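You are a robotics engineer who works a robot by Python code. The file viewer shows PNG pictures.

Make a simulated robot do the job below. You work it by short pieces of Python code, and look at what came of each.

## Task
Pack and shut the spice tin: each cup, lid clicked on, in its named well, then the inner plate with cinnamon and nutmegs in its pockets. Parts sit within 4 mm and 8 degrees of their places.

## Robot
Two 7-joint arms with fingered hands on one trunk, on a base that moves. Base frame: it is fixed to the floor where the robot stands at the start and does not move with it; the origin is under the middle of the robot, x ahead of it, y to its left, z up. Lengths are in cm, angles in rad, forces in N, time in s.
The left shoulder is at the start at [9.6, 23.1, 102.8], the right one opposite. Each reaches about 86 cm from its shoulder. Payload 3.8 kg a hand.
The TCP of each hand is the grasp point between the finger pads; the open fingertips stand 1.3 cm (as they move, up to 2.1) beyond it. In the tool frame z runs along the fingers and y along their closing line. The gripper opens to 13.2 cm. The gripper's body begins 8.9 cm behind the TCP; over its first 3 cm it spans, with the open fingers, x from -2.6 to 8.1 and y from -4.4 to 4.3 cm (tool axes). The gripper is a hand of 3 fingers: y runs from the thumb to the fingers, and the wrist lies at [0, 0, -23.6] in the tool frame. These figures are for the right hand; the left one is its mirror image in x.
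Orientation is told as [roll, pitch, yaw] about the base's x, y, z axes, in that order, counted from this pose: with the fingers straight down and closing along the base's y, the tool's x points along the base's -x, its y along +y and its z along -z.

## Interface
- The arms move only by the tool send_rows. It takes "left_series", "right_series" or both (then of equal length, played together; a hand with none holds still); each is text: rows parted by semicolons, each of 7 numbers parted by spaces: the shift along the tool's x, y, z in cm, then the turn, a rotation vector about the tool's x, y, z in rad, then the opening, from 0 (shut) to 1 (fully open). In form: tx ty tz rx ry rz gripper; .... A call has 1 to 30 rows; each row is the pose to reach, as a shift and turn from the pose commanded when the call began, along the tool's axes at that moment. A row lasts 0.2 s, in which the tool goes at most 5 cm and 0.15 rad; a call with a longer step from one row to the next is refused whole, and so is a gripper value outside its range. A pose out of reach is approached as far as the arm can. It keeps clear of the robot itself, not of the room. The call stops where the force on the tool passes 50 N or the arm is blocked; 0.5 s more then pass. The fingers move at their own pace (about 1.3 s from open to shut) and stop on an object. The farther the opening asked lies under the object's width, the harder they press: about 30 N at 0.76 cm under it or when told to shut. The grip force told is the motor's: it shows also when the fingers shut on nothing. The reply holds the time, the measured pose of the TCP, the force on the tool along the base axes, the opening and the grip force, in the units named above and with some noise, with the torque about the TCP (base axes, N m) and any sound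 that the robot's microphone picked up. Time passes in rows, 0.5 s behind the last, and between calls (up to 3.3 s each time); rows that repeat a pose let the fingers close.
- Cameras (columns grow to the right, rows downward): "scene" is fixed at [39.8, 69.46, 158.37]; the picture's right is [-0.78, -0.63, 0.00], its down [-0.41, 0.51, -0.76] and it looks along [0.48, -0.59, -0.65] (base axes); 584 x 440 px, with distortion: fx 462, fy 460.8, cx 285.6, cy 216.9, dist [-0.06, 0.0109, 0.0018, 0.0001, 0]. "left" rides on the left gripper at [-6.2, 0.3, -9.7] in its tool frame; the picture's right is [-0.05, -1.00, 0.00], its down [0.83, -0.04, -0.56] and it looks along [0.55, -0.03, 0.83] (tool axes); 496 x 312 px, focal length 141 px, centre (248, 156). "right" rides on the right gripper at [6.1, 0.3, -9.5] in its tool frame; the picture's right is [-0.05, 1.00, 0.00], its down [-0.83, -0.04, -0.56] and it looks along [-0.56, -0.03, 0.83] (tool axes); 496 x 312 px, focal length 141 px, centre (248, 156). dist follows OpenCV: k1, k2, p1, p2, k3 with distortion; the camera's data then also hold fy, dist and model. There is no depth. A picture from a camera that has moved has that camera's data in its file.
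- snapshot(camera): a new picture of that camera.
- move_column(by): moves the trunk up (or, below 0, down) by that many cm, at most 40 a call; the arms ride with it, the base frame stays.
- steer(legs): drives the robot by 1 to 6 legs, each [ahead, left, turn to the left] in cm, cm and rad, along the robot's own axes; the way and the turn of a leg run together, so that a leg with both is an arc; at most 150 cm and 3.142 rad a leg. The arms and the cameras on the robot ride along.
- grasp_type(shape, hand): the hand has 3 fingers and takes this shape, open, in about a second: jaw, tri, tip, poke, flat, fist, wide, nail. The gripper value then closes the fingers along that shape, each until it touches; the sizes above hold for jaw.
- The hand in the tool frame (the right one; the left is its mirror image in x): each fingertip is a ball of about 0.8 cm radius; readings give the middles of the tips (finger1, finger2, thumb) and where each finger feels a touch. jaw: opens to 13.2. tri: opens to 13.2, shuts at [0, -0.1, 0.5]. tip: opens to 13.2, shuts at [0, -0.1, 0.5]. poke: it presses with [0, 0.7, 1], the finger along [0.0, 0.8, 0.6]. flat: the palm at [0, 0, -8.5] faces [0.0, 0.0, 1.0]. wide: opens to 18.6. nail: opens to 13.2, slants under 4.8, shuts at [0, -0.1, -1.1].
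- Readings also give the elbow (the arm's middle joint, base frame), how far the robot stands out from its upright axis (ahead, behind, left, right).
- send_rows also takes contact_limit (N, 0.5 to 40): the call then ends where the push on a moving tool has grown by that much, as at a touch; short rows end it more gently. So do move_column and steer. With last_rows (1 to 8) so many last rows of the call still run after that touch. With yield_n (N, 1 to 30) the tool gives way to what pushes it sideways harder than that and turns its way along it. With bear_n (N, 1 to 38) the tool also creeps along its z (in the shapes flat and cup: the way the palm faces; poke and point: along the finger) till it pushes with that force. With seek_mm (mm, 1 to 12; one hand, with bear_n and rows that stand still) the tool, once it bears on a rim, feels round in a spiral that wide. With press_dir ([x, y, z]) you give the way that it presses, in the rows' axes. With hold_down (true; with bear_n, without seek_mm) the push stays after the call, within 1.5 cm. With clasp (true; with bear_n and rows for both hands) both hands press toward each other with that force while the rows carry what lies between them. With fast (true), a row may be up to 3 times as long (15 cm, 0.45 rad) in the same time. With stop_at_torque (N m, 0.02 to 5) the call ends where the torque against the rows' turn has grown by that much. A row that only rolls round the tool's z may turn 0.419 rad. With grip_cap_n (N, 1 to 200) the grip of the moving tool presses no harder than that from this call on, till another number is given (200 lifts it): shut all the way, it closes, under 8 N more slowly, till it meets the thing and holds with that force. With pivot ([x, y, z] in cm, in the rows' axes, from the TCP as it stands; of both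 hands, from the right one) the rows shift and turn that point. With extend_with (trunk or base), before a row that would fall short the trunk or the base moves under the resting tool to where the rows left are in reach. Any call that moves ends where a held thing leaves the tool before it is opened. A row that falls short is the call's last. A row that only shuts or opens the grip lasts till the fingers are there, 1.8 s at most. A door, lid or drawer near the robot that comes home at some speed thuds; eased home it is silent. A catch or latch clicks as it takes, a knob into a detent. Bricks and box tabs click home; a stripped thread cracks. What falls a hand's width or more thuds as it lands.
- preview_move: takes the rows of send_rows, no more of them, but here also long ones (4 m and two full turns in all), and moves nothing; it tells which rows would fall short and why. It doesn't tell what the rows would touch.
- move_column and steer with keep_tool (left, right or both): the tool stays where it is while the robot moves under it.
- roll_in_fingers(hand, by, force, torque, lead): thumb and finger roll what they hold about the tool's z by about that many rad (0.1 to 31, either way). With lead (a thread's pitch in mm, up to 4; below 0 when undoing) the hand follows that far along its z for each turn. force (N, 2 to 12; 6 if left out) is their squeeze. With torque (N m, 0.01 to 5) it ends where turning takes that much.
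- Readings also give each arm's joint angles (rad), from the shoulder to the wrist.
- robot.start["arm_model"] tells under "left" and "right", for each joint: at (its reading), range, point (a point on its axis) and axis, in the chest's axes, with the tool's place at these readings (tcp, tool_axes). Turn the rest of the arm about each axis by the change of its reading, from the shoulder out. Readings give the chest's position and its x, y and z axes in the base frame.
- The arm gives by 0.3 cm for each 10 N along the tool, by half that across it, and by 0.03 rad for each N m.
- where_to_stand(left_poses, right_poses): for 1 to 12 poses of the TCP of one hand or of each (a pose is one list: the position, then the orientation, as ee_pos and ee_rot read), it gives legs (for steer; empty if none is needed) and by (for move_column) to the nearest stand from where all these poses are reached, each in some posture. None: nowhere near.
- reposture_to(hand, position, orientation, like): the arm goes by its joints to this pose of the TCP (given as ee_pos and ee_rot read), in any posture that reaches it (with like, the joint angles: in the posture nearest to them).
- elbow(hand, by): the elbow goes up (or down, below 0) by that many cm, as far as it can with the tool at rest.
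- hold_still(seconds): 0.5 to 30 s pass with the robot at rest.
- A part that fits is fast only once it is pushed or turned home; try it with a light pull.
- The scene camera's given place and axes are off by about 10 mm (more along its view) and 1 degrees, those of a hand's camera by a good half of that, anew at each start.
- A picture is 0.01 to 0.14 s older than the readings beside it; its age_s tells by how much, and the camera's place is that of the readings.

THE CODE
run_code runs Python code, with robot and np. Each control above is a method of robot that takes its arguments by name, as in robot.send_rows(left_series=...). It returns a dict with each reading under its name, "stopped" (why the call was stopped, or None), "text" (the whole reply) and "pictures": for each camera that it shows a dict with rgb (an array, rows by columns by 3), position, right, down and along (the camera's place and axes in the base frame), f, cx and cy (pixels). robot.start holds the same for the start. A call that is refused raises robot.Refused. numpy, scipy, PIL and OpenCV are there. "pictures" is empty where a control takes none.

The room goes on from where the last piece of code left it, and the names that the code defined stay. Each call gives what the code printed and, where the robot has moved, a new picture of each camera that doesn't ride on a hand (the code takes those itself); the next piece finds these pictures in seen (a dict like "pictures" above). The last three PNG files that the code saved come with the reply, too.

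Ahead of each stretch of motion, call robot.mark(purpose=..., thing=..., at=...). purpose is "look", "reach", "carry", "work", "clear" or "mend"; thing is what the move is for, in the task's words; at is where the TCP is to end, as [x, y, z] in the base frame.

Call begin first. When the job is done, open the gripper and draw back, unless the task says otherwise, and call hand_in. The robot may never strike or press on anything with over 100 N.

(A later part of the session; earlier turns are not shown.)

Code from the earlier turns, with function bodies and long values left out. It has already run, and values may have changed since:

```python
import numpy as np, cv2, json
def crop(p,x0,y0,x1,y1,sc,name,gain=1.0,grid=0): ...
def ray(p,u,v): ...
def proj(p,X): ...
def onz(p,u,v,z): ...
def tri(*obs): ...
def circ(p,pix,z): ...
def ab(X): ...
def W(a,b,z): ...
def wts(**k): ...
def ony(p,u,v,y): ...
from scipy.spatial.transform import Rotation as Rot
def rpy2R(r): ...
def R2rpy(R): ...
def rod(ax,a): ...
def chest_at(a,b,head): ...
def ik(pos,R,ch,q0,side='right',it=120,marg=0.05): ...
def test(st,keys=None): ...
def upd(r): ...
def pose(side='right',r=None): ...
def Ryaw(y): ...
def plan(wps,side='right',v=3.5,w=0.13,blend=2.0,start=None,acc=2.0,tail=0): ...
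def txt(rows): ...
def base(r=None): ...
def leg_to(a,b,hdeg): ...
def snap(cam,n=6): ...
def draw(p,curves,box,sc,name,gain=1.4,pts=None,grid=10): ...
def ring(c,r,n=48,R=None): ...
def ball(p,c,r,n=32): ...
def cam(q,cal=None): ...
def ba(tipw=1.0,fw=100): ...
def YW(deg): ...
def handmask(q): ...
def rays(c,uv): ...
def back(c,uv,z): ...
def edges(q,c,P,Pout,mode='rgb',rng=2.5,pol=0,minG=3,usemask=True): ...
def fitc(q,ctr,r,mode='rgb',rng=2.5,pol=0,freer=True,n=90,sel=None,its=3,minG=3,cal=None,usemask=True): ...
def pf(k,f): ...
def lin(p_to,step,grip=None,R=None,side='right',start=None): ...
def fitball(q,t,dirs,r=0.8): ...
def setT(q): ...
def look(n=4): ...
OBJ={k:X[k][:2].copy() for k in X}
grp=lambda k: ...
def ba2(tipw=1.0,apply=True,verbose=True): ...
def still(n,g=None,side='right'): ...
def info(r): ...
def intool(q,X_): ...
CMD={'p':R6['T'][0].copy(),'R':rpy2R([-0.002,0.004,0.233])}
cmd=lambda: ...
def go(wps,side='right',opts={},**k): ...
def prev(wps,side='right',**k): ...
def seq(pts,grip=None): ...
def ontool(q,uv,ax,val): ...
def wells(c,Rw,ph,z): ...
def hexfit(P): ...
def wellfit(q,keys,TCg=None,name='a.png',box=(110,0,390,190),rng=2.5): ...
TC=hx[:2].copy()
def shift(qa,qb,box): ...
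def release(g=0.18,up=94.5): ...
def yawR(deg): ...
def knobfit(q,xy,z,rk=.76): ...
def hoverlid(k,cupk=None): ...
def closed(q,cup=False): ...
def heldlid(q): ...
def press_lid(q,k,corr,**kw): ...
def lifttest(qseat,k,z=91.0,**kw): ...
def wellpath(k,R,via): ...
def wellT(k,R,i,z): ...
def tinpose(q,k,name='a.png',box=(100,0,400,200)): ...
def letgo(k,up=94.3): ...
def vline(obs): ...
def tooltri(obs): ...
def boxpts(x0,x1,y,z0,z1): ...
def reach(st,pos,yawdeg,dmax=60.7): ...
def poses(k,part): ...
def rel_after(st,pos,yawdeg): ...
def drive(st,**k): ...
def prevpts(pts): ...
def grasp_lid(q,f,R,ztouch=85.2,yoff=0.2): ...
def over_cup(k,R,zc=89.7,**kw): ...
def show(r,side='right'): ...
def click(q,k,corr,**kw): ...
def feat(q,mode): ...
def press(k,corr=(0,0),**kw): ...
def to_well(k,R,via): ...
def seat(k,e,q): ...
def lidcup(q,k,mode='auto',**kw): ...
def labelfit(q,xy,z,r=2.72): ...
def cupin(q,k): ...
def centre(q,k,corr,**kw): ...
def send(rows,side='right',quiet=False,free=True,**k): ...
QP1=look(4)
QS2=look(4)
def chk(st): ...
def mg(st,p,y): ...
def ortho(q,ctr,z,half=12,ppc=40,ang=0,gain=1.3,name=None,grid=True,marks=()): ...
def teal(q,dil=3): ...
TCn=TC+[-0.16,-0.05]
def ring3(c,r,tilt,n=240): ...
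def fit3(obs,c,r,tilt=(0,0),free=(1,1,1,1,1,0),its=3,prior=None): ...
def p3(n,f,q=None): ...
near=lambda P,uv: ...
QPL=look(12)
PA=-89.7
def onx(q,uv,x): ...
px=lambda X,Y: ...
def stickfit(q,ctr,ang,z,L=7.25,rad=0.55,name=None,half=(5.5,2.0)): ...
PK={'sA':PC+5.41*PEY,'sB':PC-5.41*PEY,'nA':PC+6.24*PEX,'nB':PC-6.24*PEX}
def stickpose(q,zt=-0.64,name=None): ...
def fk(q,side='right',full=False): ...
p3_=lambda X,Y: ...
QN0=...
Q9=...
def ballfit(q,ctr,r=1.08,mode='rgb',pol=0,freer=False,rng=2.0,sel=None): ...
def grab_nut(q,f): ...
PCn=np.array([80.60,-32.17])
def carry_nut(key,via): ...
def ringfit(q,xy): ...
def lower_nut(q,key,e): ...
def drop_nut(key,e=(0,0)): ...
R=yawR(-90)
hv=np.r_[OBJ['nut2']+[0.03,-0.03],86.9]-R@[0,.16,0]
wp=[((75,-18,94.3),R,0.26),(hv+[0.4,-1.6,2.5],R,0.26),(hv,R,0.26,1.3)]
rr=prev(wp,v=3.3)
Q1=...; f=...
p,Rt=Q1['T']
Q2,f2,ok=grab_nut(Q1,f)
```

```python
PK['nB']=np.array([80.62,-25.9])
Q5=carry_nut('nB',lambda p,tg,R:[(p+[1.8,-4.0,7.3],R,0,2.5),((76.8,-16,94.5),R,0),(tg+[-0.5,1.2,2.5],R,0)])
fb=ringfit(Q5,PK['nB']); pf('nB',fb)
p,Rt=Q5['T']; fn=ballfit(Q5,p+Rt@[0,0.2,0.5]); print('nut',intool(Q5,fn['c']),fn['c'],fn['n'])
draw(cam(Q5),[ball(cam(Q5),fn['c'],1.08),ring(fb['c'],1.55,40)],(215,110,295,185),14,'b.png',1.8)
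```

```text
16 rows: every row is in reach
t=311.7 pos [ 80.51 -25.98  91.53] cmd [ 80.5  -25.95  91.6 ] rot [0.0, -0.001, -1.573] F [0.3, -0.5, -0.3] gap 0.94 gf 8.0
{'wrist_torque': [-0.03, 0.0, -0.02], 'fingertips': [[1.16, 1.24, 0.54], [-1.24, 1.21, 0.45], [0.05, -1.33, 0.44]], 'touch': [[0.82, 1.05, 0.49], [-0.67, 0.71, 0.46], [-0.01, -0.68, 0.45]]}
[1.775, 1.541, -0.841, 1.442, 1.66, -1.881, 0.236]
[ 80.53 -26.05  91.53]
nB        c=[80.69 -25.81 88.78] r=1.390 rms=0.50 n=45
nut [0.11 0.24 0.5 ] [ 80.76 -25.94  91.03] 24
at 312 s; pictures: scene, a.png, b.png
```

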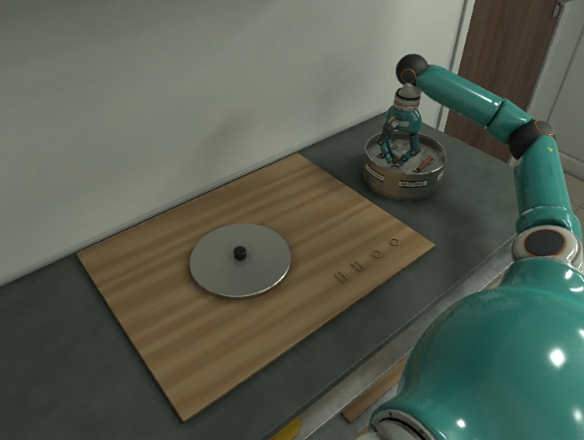

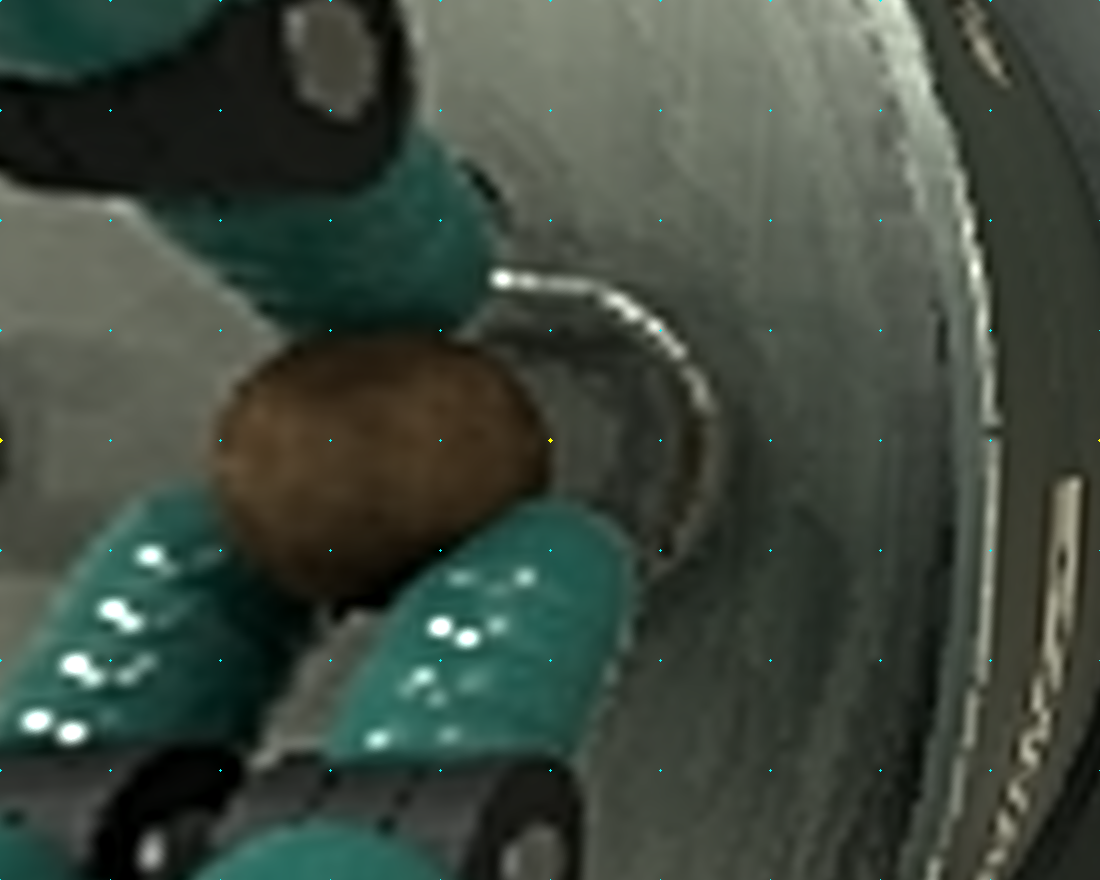

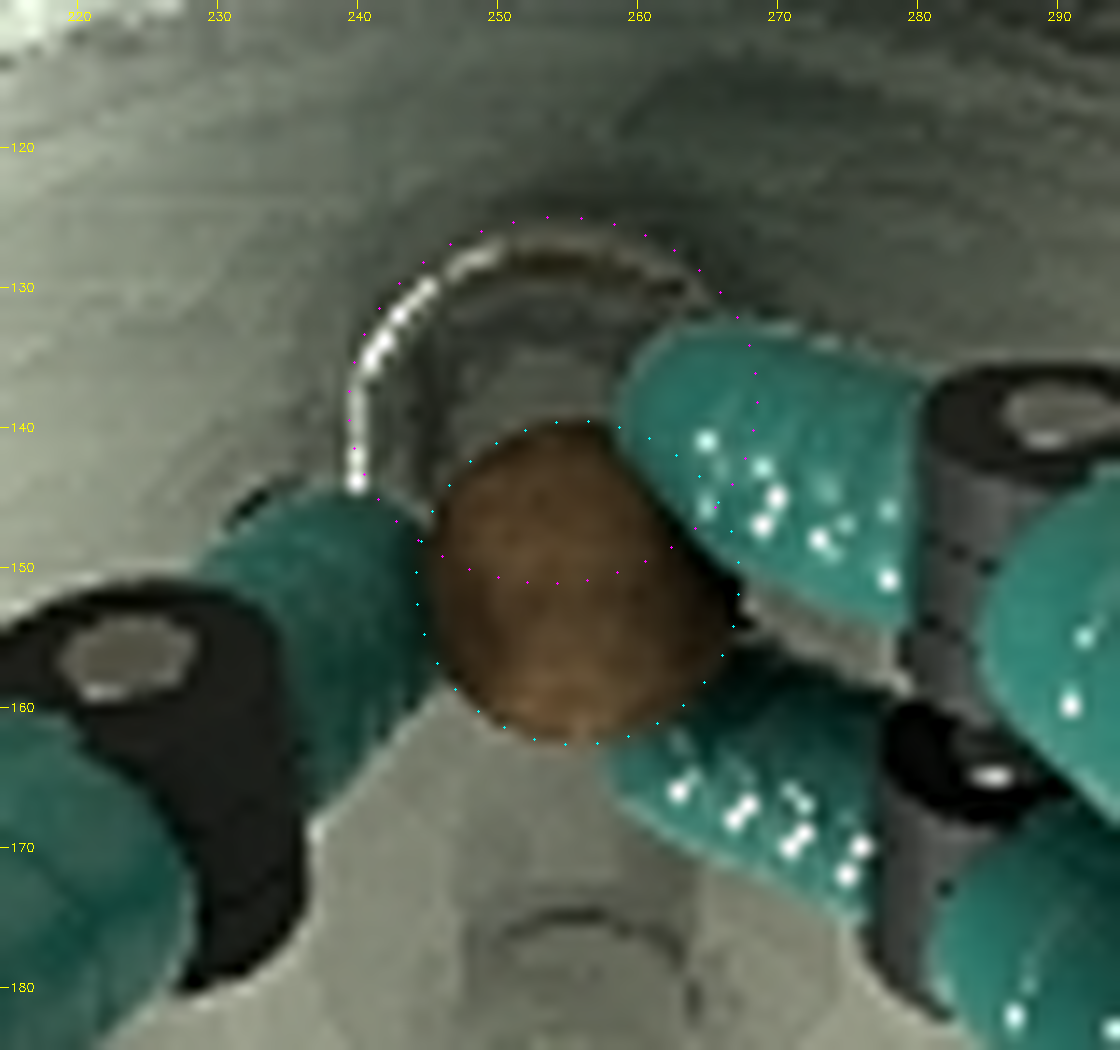

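```python
Q6=lower_nut(Q5,'nB',[-0.1,0.04])
if Q6['T'][0][2]<90.5: Q7=drop_nut('nB'); QF9=look(10); ortho(QF9,PCn,88.8,(11,11),50,PA+180,1.6,'c.png')
```

```text
t=314.2 pos [ 80.28 -25.9   90.36] cmd [ 80.4  -25.91  90.36] rot [0.0, -0.001, -1.573] F [0.0, 0.7, 0.2] gap 1.0 gf 8.2
   | stopped in row 10 (right hand): the force on the tool changed by as much as was asked; the commanded pose now lies on the row's line, as far along as the tool got
{'wrist_torque': [0.01, 0.01, 0.02], 'fingertips': [[1.16, 1.24, 0.54], [-1.24, 1.21, 0.45], [0.05, -1.33, 0.44]], 'touch': [[0.91, 0.98, 0.51], [-0.67, 0.82, 0.44], [0.05, -0.75, 0.42]]}
[ 80.35 -25.99  90.32]
t=316.0 pos [ 80.46 -25.91  90.43] cmd [ 80.4  -25.91  90.4 ] rot [0.0, -0.001, -1.573] F [-0.15, 0.04, 0.14] gap 2.47 gf 0.0
{'mean force': [-0.15, 0.04, 0.14], 'wrist_torque': [-0.02, -0.02, 0.01], 'fingertips': [[1.15, 1.95, 0.53], [-1.24, 1.99, 0.54], [0.02, -2.21, 0.44]]}
t=317.4 pos [ 80.43 -25.87  94.28] cmd [ 80.41 -25.89  94.29] rot [0.001, 0.0, -1.575] F [0.1, -0.4, -0.5] gap 3.19 gf 0.1
ring      c=[80.55 -25.97 88.78] r=1.390 rms=0.52 n=59
nut       c=[80.55 -26.02 89.50] r=1.080 rms=0.59 n=45
offset [ 0.   -0.05]
at 317 s; pictures: scene, b.png, a.png, c.png
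```

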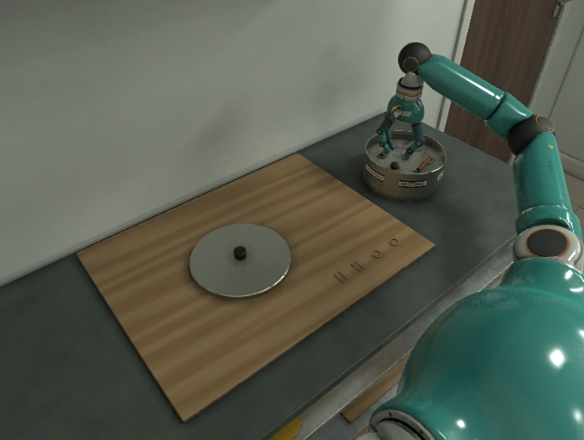

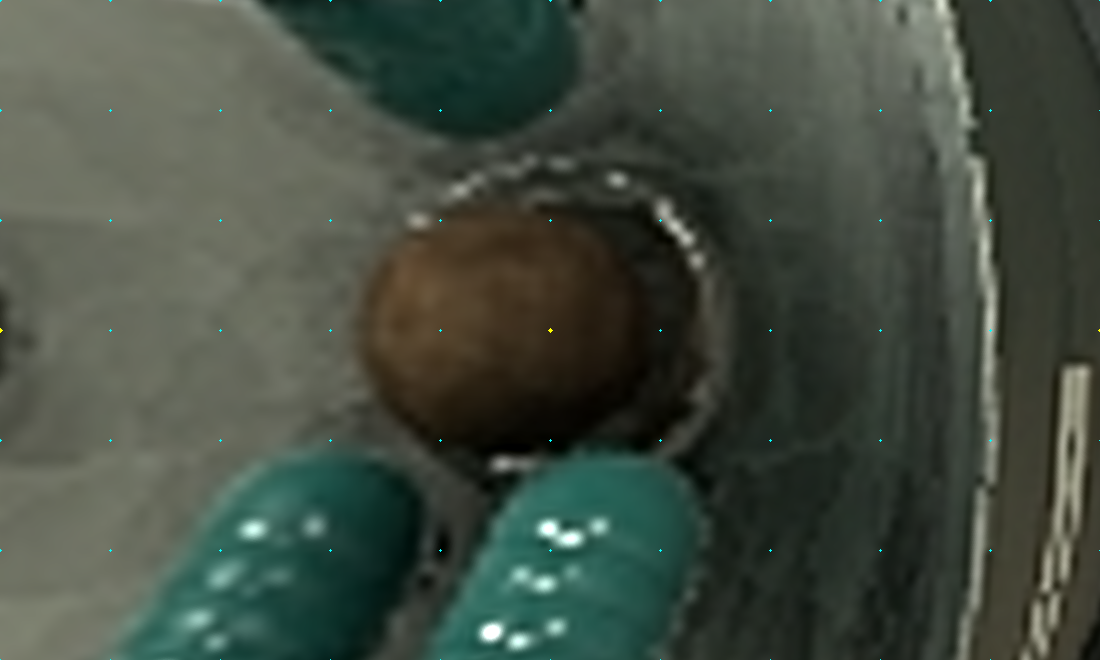

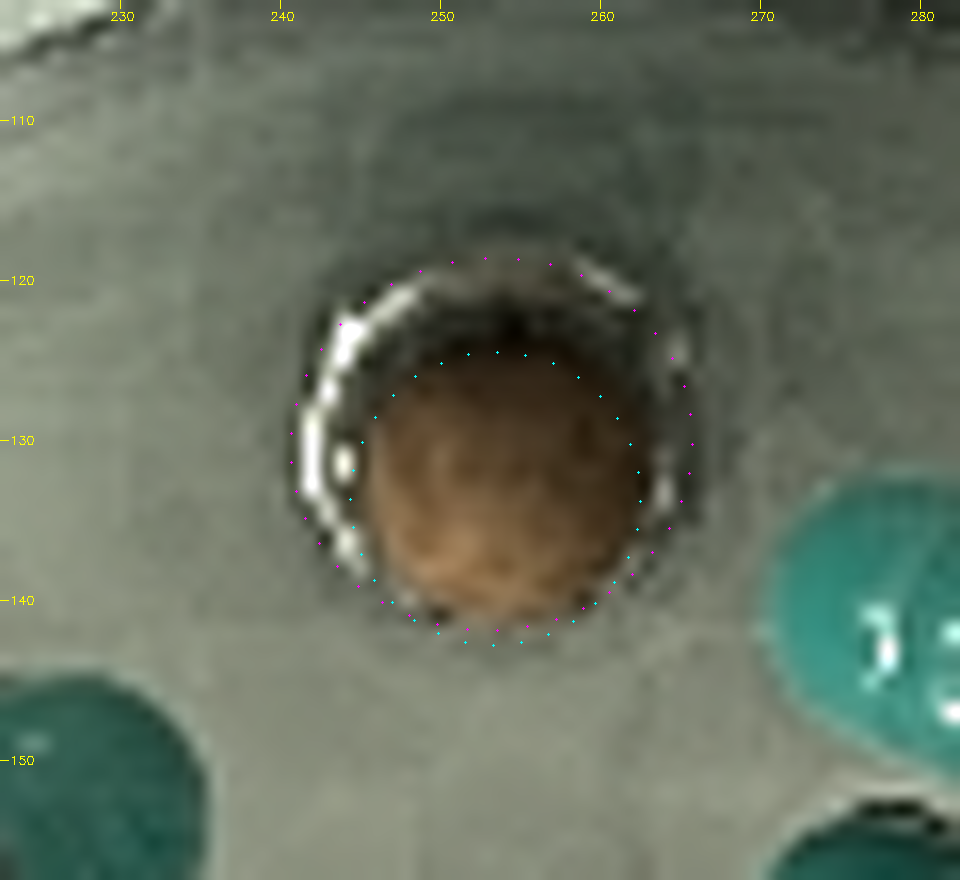

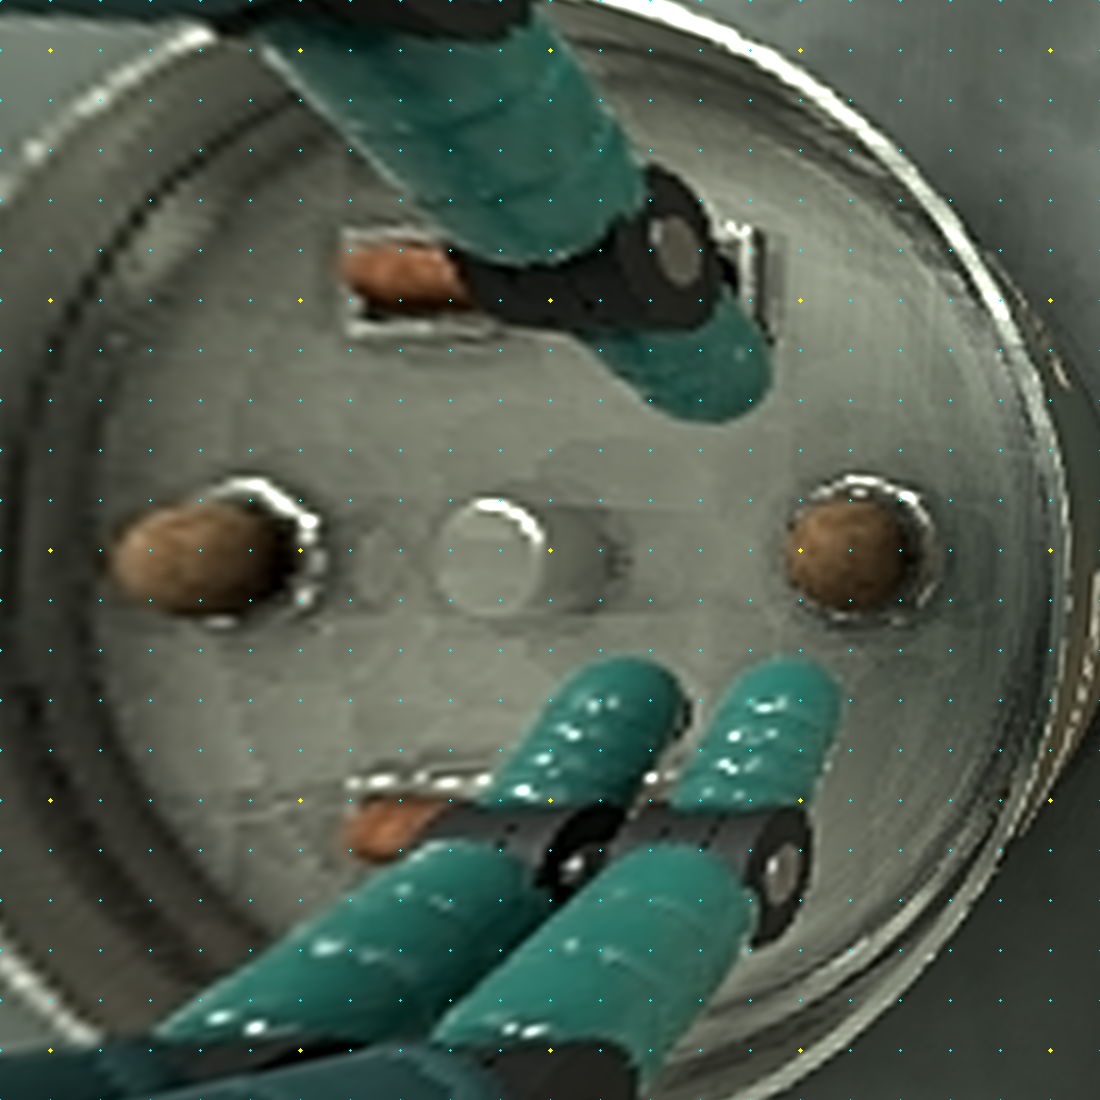

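```python
for nm,q in (('QF9',QF9),('Q9',Q9),('QPL',QPL),('Q5',Q5),('Q6',Q6)):
    for z in (90.65,90.8):
        fo=fit3([(q,'ridge',0,0,2.5,None,1,True)],[*TCn,z],10.62,its=4,free=(1,1,0,0,0,1)); p3(nm,fo)
S=snap('scene',16); SF=S
ft=fitc(S,[*TC,90.65],10.58,'ridge',2,n=200,freer=False,usemask=False); pf('tin scene',ft)
for nm,q in (('QS2',QS2),('QP1',QP1),('QN0',QN0)):
    for z in (83.6,84.0,84.4):
        f=fitc(q,np.r_[OBJ['bknob'],z],11.2,'wood',4,n=240,pol=1,freer=True,its=4); pf(nm,f)
crop(S,180,210,300,305,11,'a.png',1.6); crop(QN0,250,0,496,200,5,'b.png',1.5)
```

```text
QF9 c [ 81.02 -32.16  90.65] tilt deg [0. 0.] r 10.64 rms 0.48 n 154/190 
QF9 c [ 81.01 -32.02  90.8 ] tilt deg [0. 0.] r 10.53 rms 0.48 n 154/190 
Q9 c [ 80.96 -32.05  90.65] tilt deg [0. 0.] r 10.65 rms 0.31 n 176/181 
Q9 c [ 80.9  -31.97  90.8 ] tilt deg [0. 0.] r 10.53 rms 0.31 n 176/181 
QPL c [ 80.89 -32.03  90.65] tilt deg [0. 0.] r 10.65 rms 0.42 n 174/195 
QPL c [ 80.9  -31.95  90.8 ] tilt deg [0. 0.] r 10.55 rms 0.42 n 174/195 
Q5 c [ 80.99 -32.19  90.65] tilt deg [0. 0.] r 10.67 rms 0.47 n 147/172 
Q5 c [ 80.98 -32.01  90.8 ] tilt deg [0. 0.] r 10.54 rms 0.47 n 147/172 
Q6 c [ 80.92 -32.21  90.65] tilt deg [0. 0.] r 10.71 rms 0.48 n 142/174 
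Q6 c [ 80.91 -32.01  90.8 ] tilt deg [0. 0.] r 10.55 rms 0.48 n 142/174 
tin scene c=[81.02 -32.24 90.65] r=10.580 rms=0.35 n=174
QS2       c=[93.11 19.53 83.60] r=11.325 rms=0.31 n=118
QS2       c=[93.18 19.48 84.00] r=11.116 rms=0.31 n=118
QS2       c=[93.25 19.42 84.40] r=10.906 rms=0.31 n=118
QP1       c=[93.08 19.82 83.60] r=11.370 rms=0.14 n=108
QP1       c=[93.08 19.53 84.00] r=11.185 rms=0.14 n=108
QP1       c=[93.08 19.25 84.40] r=10.999 rms=0.14 n=108
QN0       c=[93.49 19.67 83.60] r=11.513 rms=0.24 n=101
QN0       c=[93.09 19.61 84.00] r=11.277 rms=0.24 n=101
QN0       c=[92.69 19.56 84.40] r=11.046 rms=0.24 n=101
at 317 s; pictures: a.png, b.png
```

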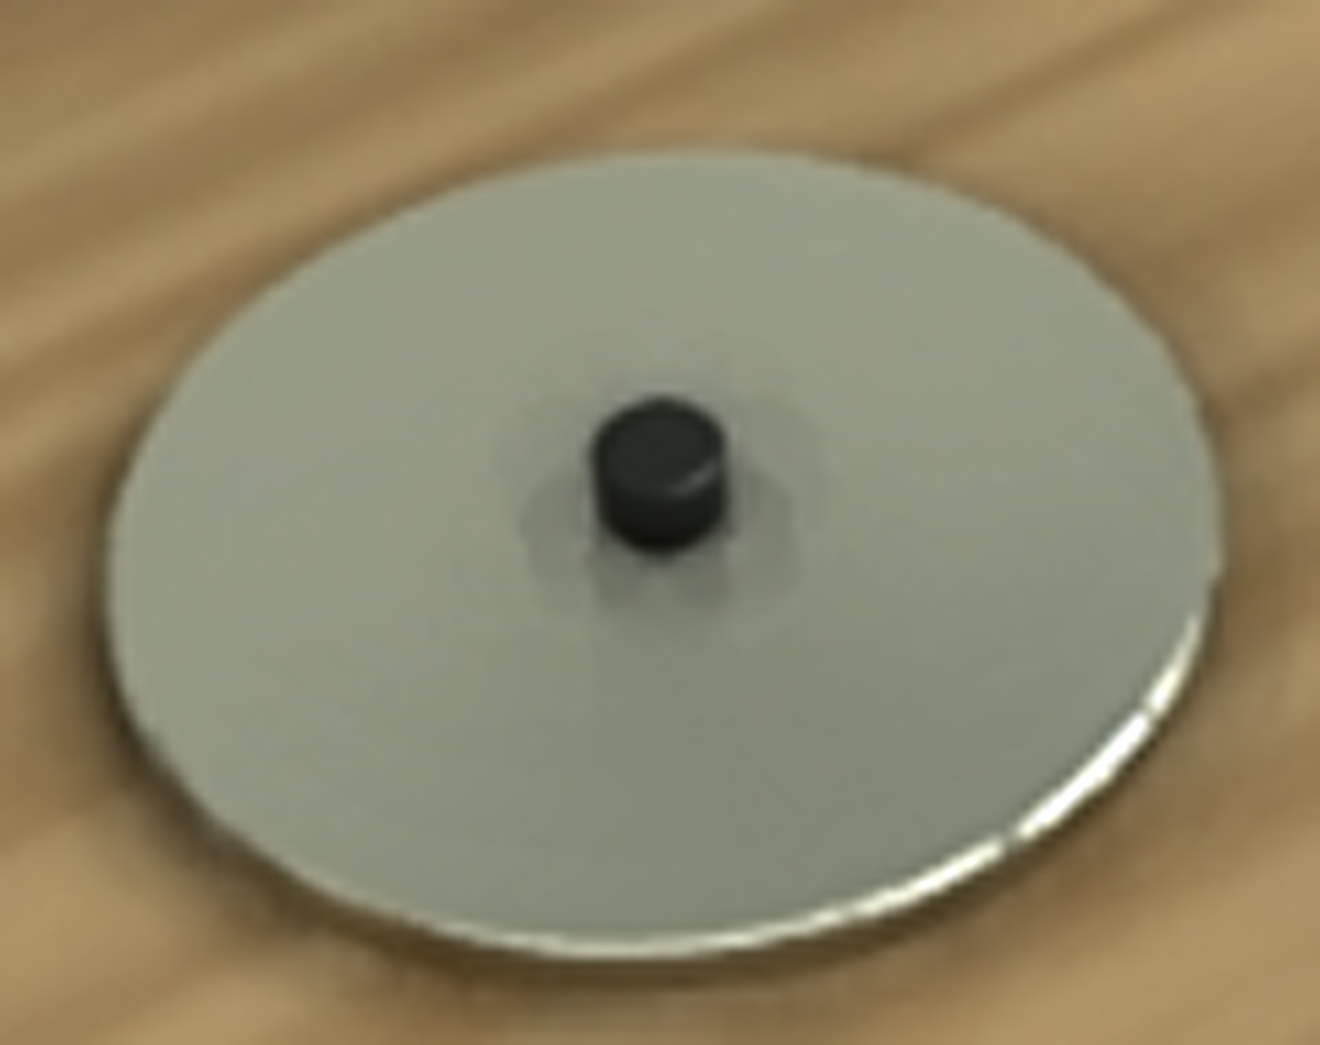

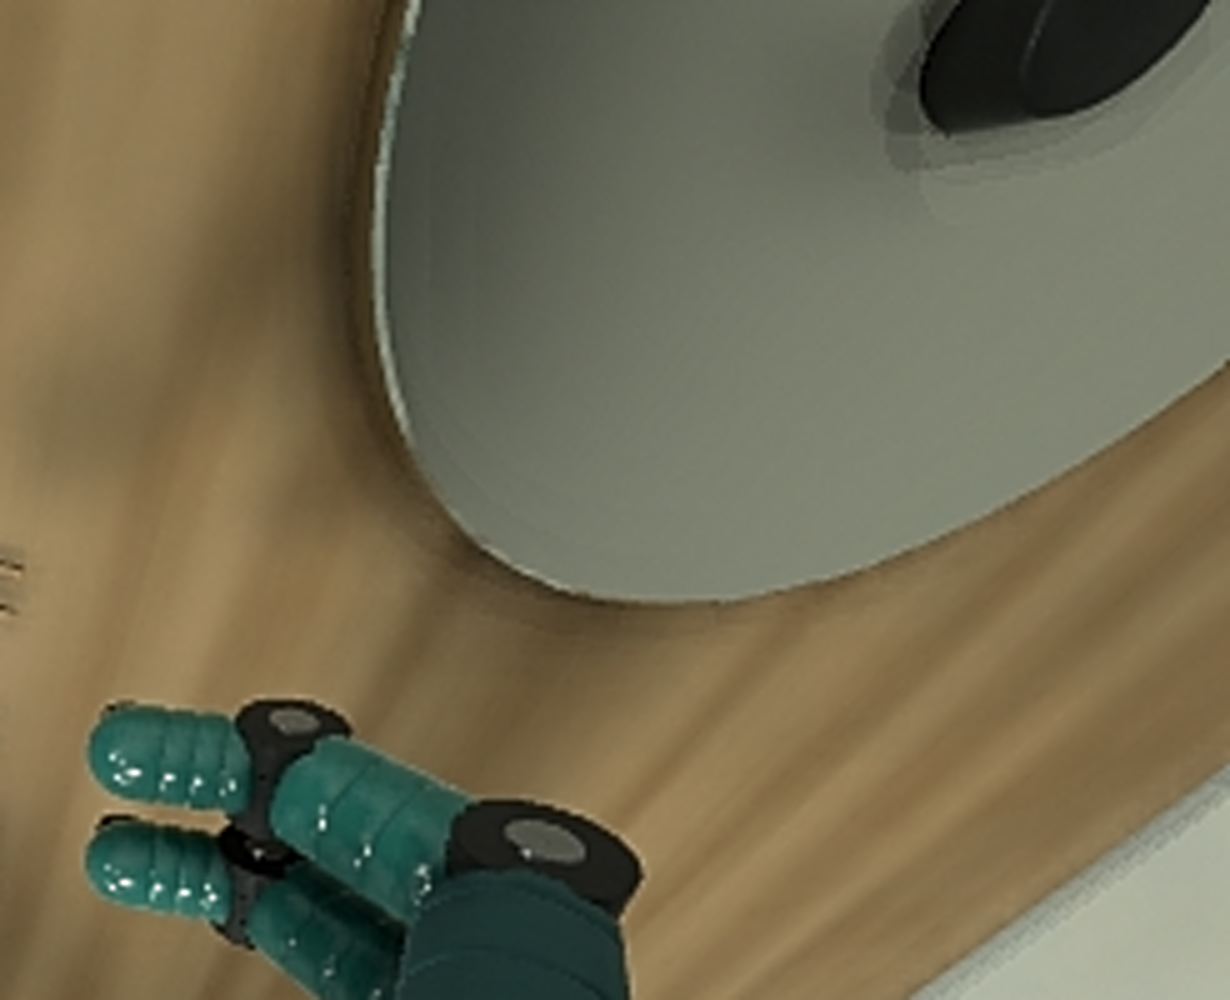

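```python
TCb=np.array([80.95,-32.01]); OBJ['bknob']=np.array([93.12,19.52])
R=yawR(-90); hv=np.r_[OBJ['bknob'],88.1]-R@[0,.14,0]
robot.mark(purpose='reach',thing='lid of the spice tin, by its knob',at=[hv[0],hv[1],85.5])
wp=[((83.5,-14,94.3),R,0.29),(hv+[-0.6,-2.2,2.2],R,0.30),(hv,R,0.30,1.3)]
rr=prev(wp,v=3.5); prevpts([(hv-[0,0,2.8],R),(hv+[0,0,1],R),(np.array([91,12,95.5]),R)])
if 'every row is in reach' in rr['text']:
    r=go(wp,v=3.5,tail=1); print(r['right_joint angles'])
    Q1=look(8); 
    for z in (83.85,84.0,84.15):
        f=fitc(Q1,np.r_[OBJ['bknob'],z],11.18,'wood',3,n=300,pol=1,freer=True); pf('lid',f); print(intool(Q1,f['c']))
    fk_=fitc(Q1,np.r_[OBJ['bknob'],85.97],1.35,'lum',2.5,pol=1,freer=True,usemask=False,sel=lambda P,uv:uv[:,1]>proj(cam(Q1),np.r_[OBJ['bknob'],85.97])[0][1]-2); pf('knob',fk_)
    draw(cam(Q1),[f['e'],fk_['e'],ring(np.r_[OBJ['bknob'],84.0],1.35,40)],(100,0,420,260),4,'a.png',1.3)
```

```text
17 rows: every row is in reach
every row is in reach
t=321.2 pos [92.91 19.51 88.17] cmd [92.94 19.51 88.14] rot [0.001, 0.001, -1.574] F [-0.4, 0.7, 0.8] gap 3.92 gf 0.0
[2.253, 0.463, -1.234, 0.958, 1.63, -1.735, 0.862]
lid       c=[93.04 19.26 83.85] r=11.369 rms=0.39 n=204
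[-0.22  0.19  4.35]
lid       c=[93.03 19.33 84.00] r=11.256 rms=0.39 n=204
[-0.15  0.18  4.2 ]
lid       c=[93.03 19.40 84.15] r=11.143 rms=0.39 n=204
[-0.07  0.18  4.05]
knob      c=[92.98 19.39 85.97] r=1.416 rms=0.15 n=53
at 321 s; pictures: scene, a.png
```

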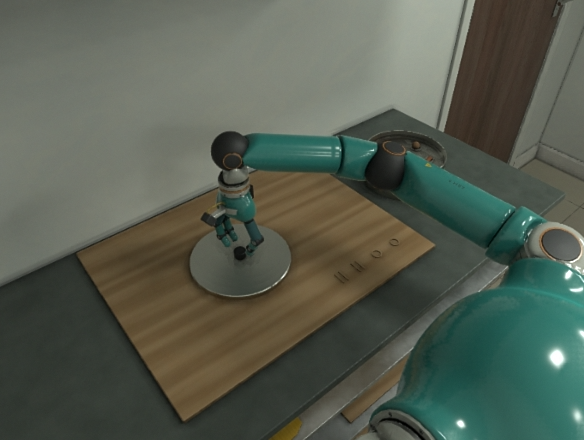

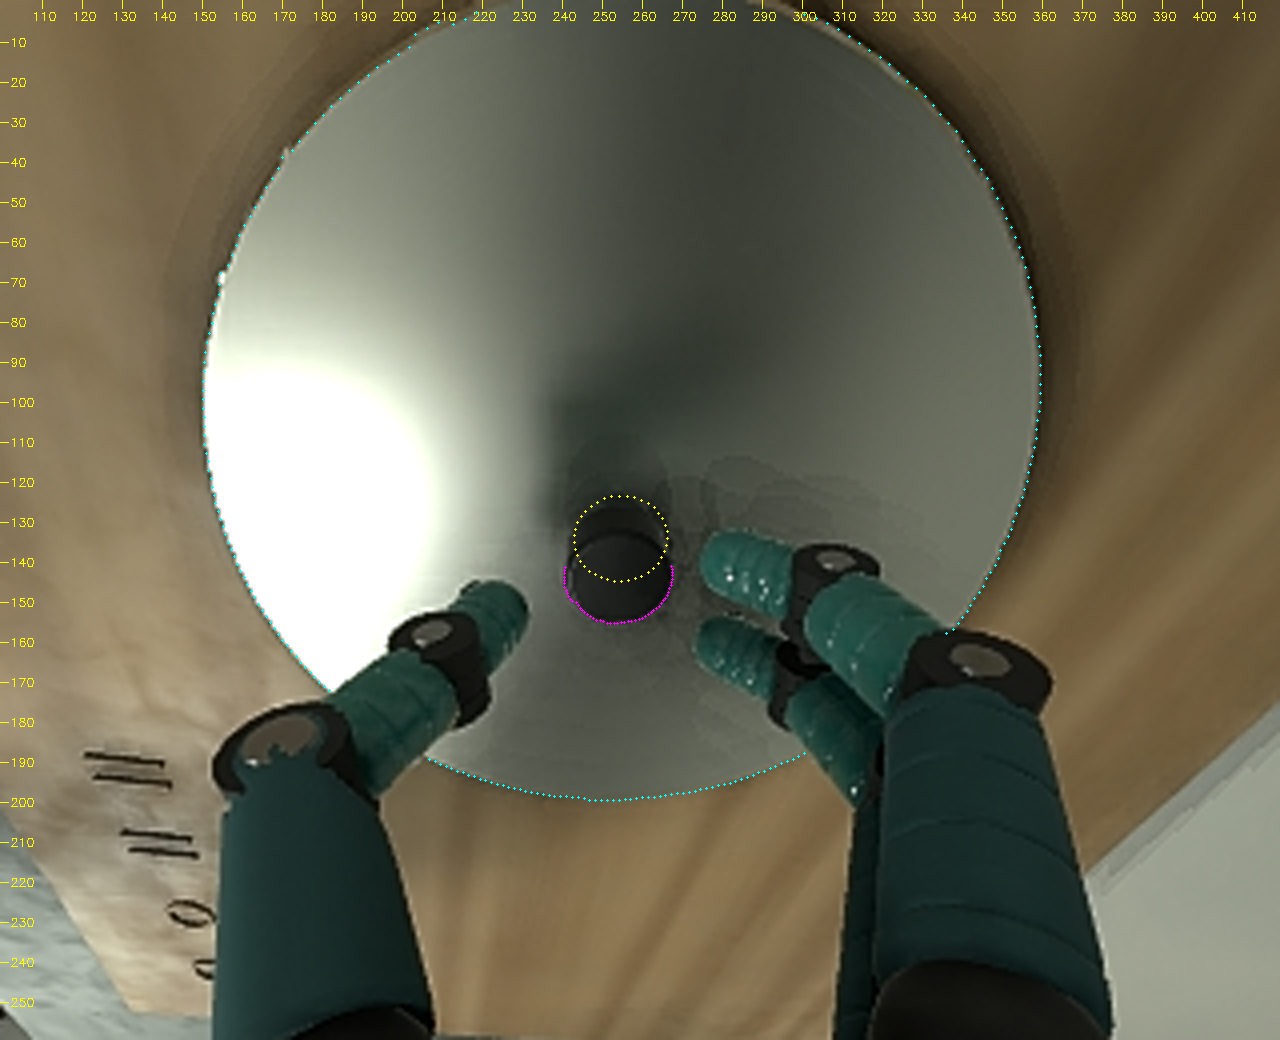

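```python
BK=np.array([93.0,19.39]); p,Rt=Q1['T']; Tl=Rot.from_rotvec([-0.045,0,0]).as_matrix()
Rg=CMD['R']@Tl; dcm=CMD['p']-p
t=np.r_[BK,85.4]-(Rt@Tl)@[0,0.13,0.45]+dcm; print(t)
go([(t,Rg,None)],v=0.9,acc=1.5)
r=send(np.vstack([still(3),still(5,0.0)]),bear_n=2.5,grip_cap_n=30); info(r)
if r['right_grip_force']<20: r=send(still(1,0.0)); info(r)
Q2=look(8); f2=fit3([(Q2,'wood',1,0,3,None,1,True)],[*BK,84.1],11.18); p3('Q2',f2,Q2); print(Q2['T'][0])
draw(cam(Q2),[f2['e'][0]],(90,0,420,260),4,'a.png',1.3)
```

```text
[92.94 19.43 85.79]
t=322.3 pos [92.91 19.45 85.87] cmd [92.93 19.44 85.82] rot [0.041, -0.002, -1.574] F [-0.8, 0.4, 1.0] gap 3.95 gf 0.0
t=324.7 pos [93.06 19.42 85.75] cmd [92.93 19.44 85.69] rot [0.041, 0.0, -1.574] F [-0.55, 0.16, 1.93] gap 1.94 gf 29.9
{'mean force': [-0.55, 0.16, 1.93], 'wrist_torque': [0.04, -0.04, -0.05], 'fingertips': [[1.2, 1.68, 0.62], [-1.22, 1.56, 0.44], [-0.02, -1.67, 0.25]], 'touch': [[0.91, 1.33, 0.45], [-0.72, 1.2, 0.52], [0.03, -1.22, 0.4]]}
Q2 c [93.29 19.25 84.06] tilt deg [0.26 0.75] r 11.18 rms 0.22 n 160/164 ('tool', array([-0.14,  0.25,  1.68]), 'tilt in tool', array([0.76, 0.25, 0.01]))
[92.97 19.39 85.73]
at 325 s; pictures: scene, a.png
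```

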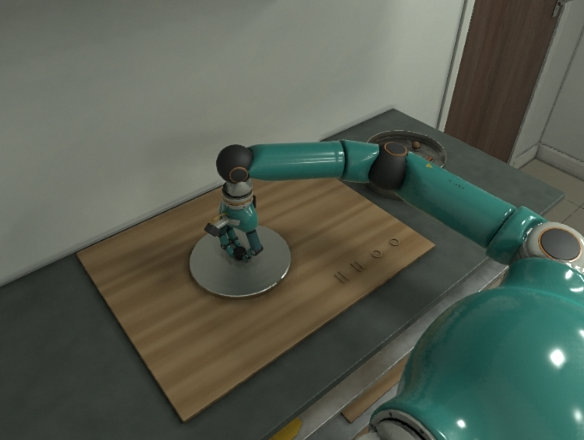

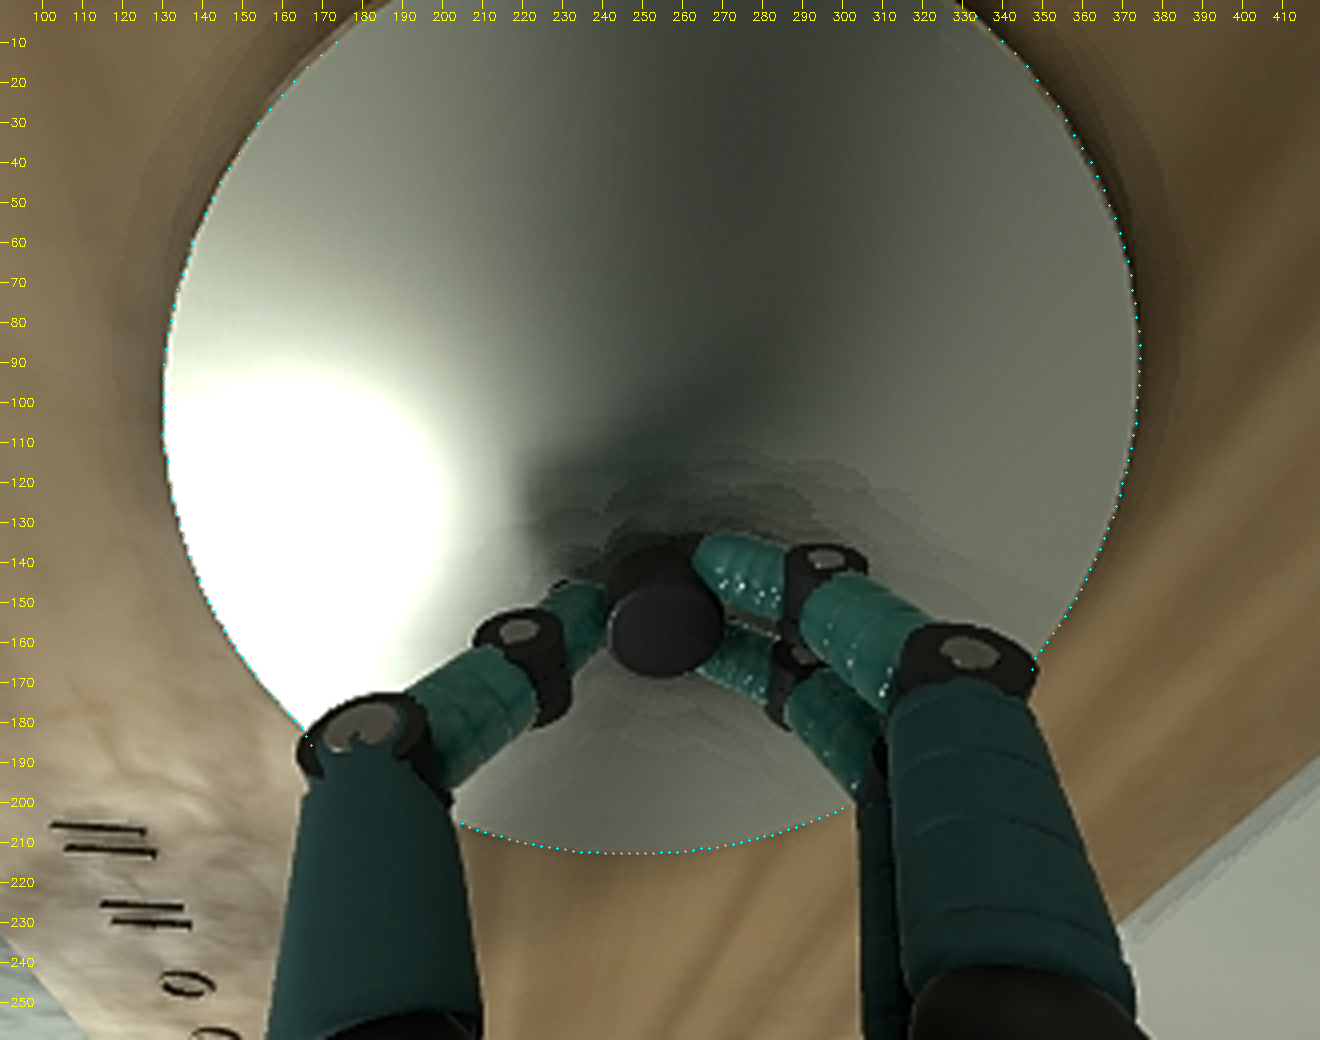

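```python
f2b=fit3([(Q2,'wood',1,0,3,None,1,True)],[*BK,84.1],11.18,free=(1,1,1,0,0,0)); p3('level',f2b,Q2)
def bknob(q):
    p,Rt=q['T']; c0=p+Rt@[0,0.12,-0.28]; u=proj(cam(q),c0)[0]
    f=fitc(q,c0,1.41,'lum',2.5,pol=1,freer=False,usemask=False,sel=lambda P,uv:(uv[:,1]>u[1]+3)&(uv[:,0]<u[0]+9)); print('knob top in tool',intool(q,f['c']),f['n']); return f
bknob(Q2)
LT=intool(Q2,f2b['c']); Rg=CMD['R'].copy(); p=CMD['p'].copy()
tg=np.r_[TCb,95.3]-np.r_[(Q2['T'][1]@LT)[:2],0]; print(tg)
robot.mark(purpose='carry',thing='lid onto the spice tin',at=[tg[0],tg[1],92.8])
wp=[(p+[-0.1,-0.2,2.2],Rg,0,1.2),((90.5,8.5,95.6),Rg,0,2.5),(tg+[1.0,4.0,0.5],Rg,0,3.0),(tg,Rg,0,1.3)]
rr=prev(wp,v=2.5)
if 'every row is in reach' in rr['text']:
    r=go(wp,v=2.5,tail=2); info(r); print(r['right_joint angles'])
    Q3=look(10); p,Rt=Q3['T']; f3=fit3([(Q3,'lum',-1,0,3.5,None,1,True)],p+Rt@LT,11.18,its=4); p3('Q3',f3,Q3); bknob(Q3); print(p)
    draw(cam(Q3),[f3['e'][0]],(90,0,420,260),4,'a.png',1.3)
    S=snap('scene',20); crop(S,350,110,460,205,12,'b.png',1.6)
```

```text
level c [93.19 19.3  84.04] tilt deg [0. 0.] r 11.18 rms 0.40 n 145/166 ('tool', array([-0.09,  0.15,  1.69]), 'tilt in tool', array([0., 0., 0.]))
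knob top in tool [-0.01  0.22 -0.28] 26
[ 80.73 -31.92  95.3 ]
25 rows: every row is in reach
t=327.0 pos [90.74  9.14 94.93] cmd [90.63  9.15 94.86] rot [0.04, -0.002, -1.575] F [-0.8, 0.0, -0.1] gap 0.01 gf 4.4
   | stopped in row 10 (right hand): the held thing left the tool; the commanded pose is now the measured one
{'wrist_torque': [0.06, 0.01, -0.01], 'fingertips': [[1.24, 0.69, 0.6], [-1.15, 0.64, 0.52], [0.02, -0.95, 0.42]]}
[2.279, 0.787, -1.183, 1.248, 1.695, -1.824, 0.859]
Q3 c [93.56 11.69 93.64] tilt deg [-5.97 17.3 ] r 11.18 rms 0.68 n 30/52 ('tool', array([2.57, 2.82, 1.46]), 'tilt in tool', array([17.28, -6.02, -0.28]))
knob top in tool [-0.12  0.4  -0.27] 8
[90.68  9.13 94.98]
at 327 s; pictures: scene, a.png, b.png
```

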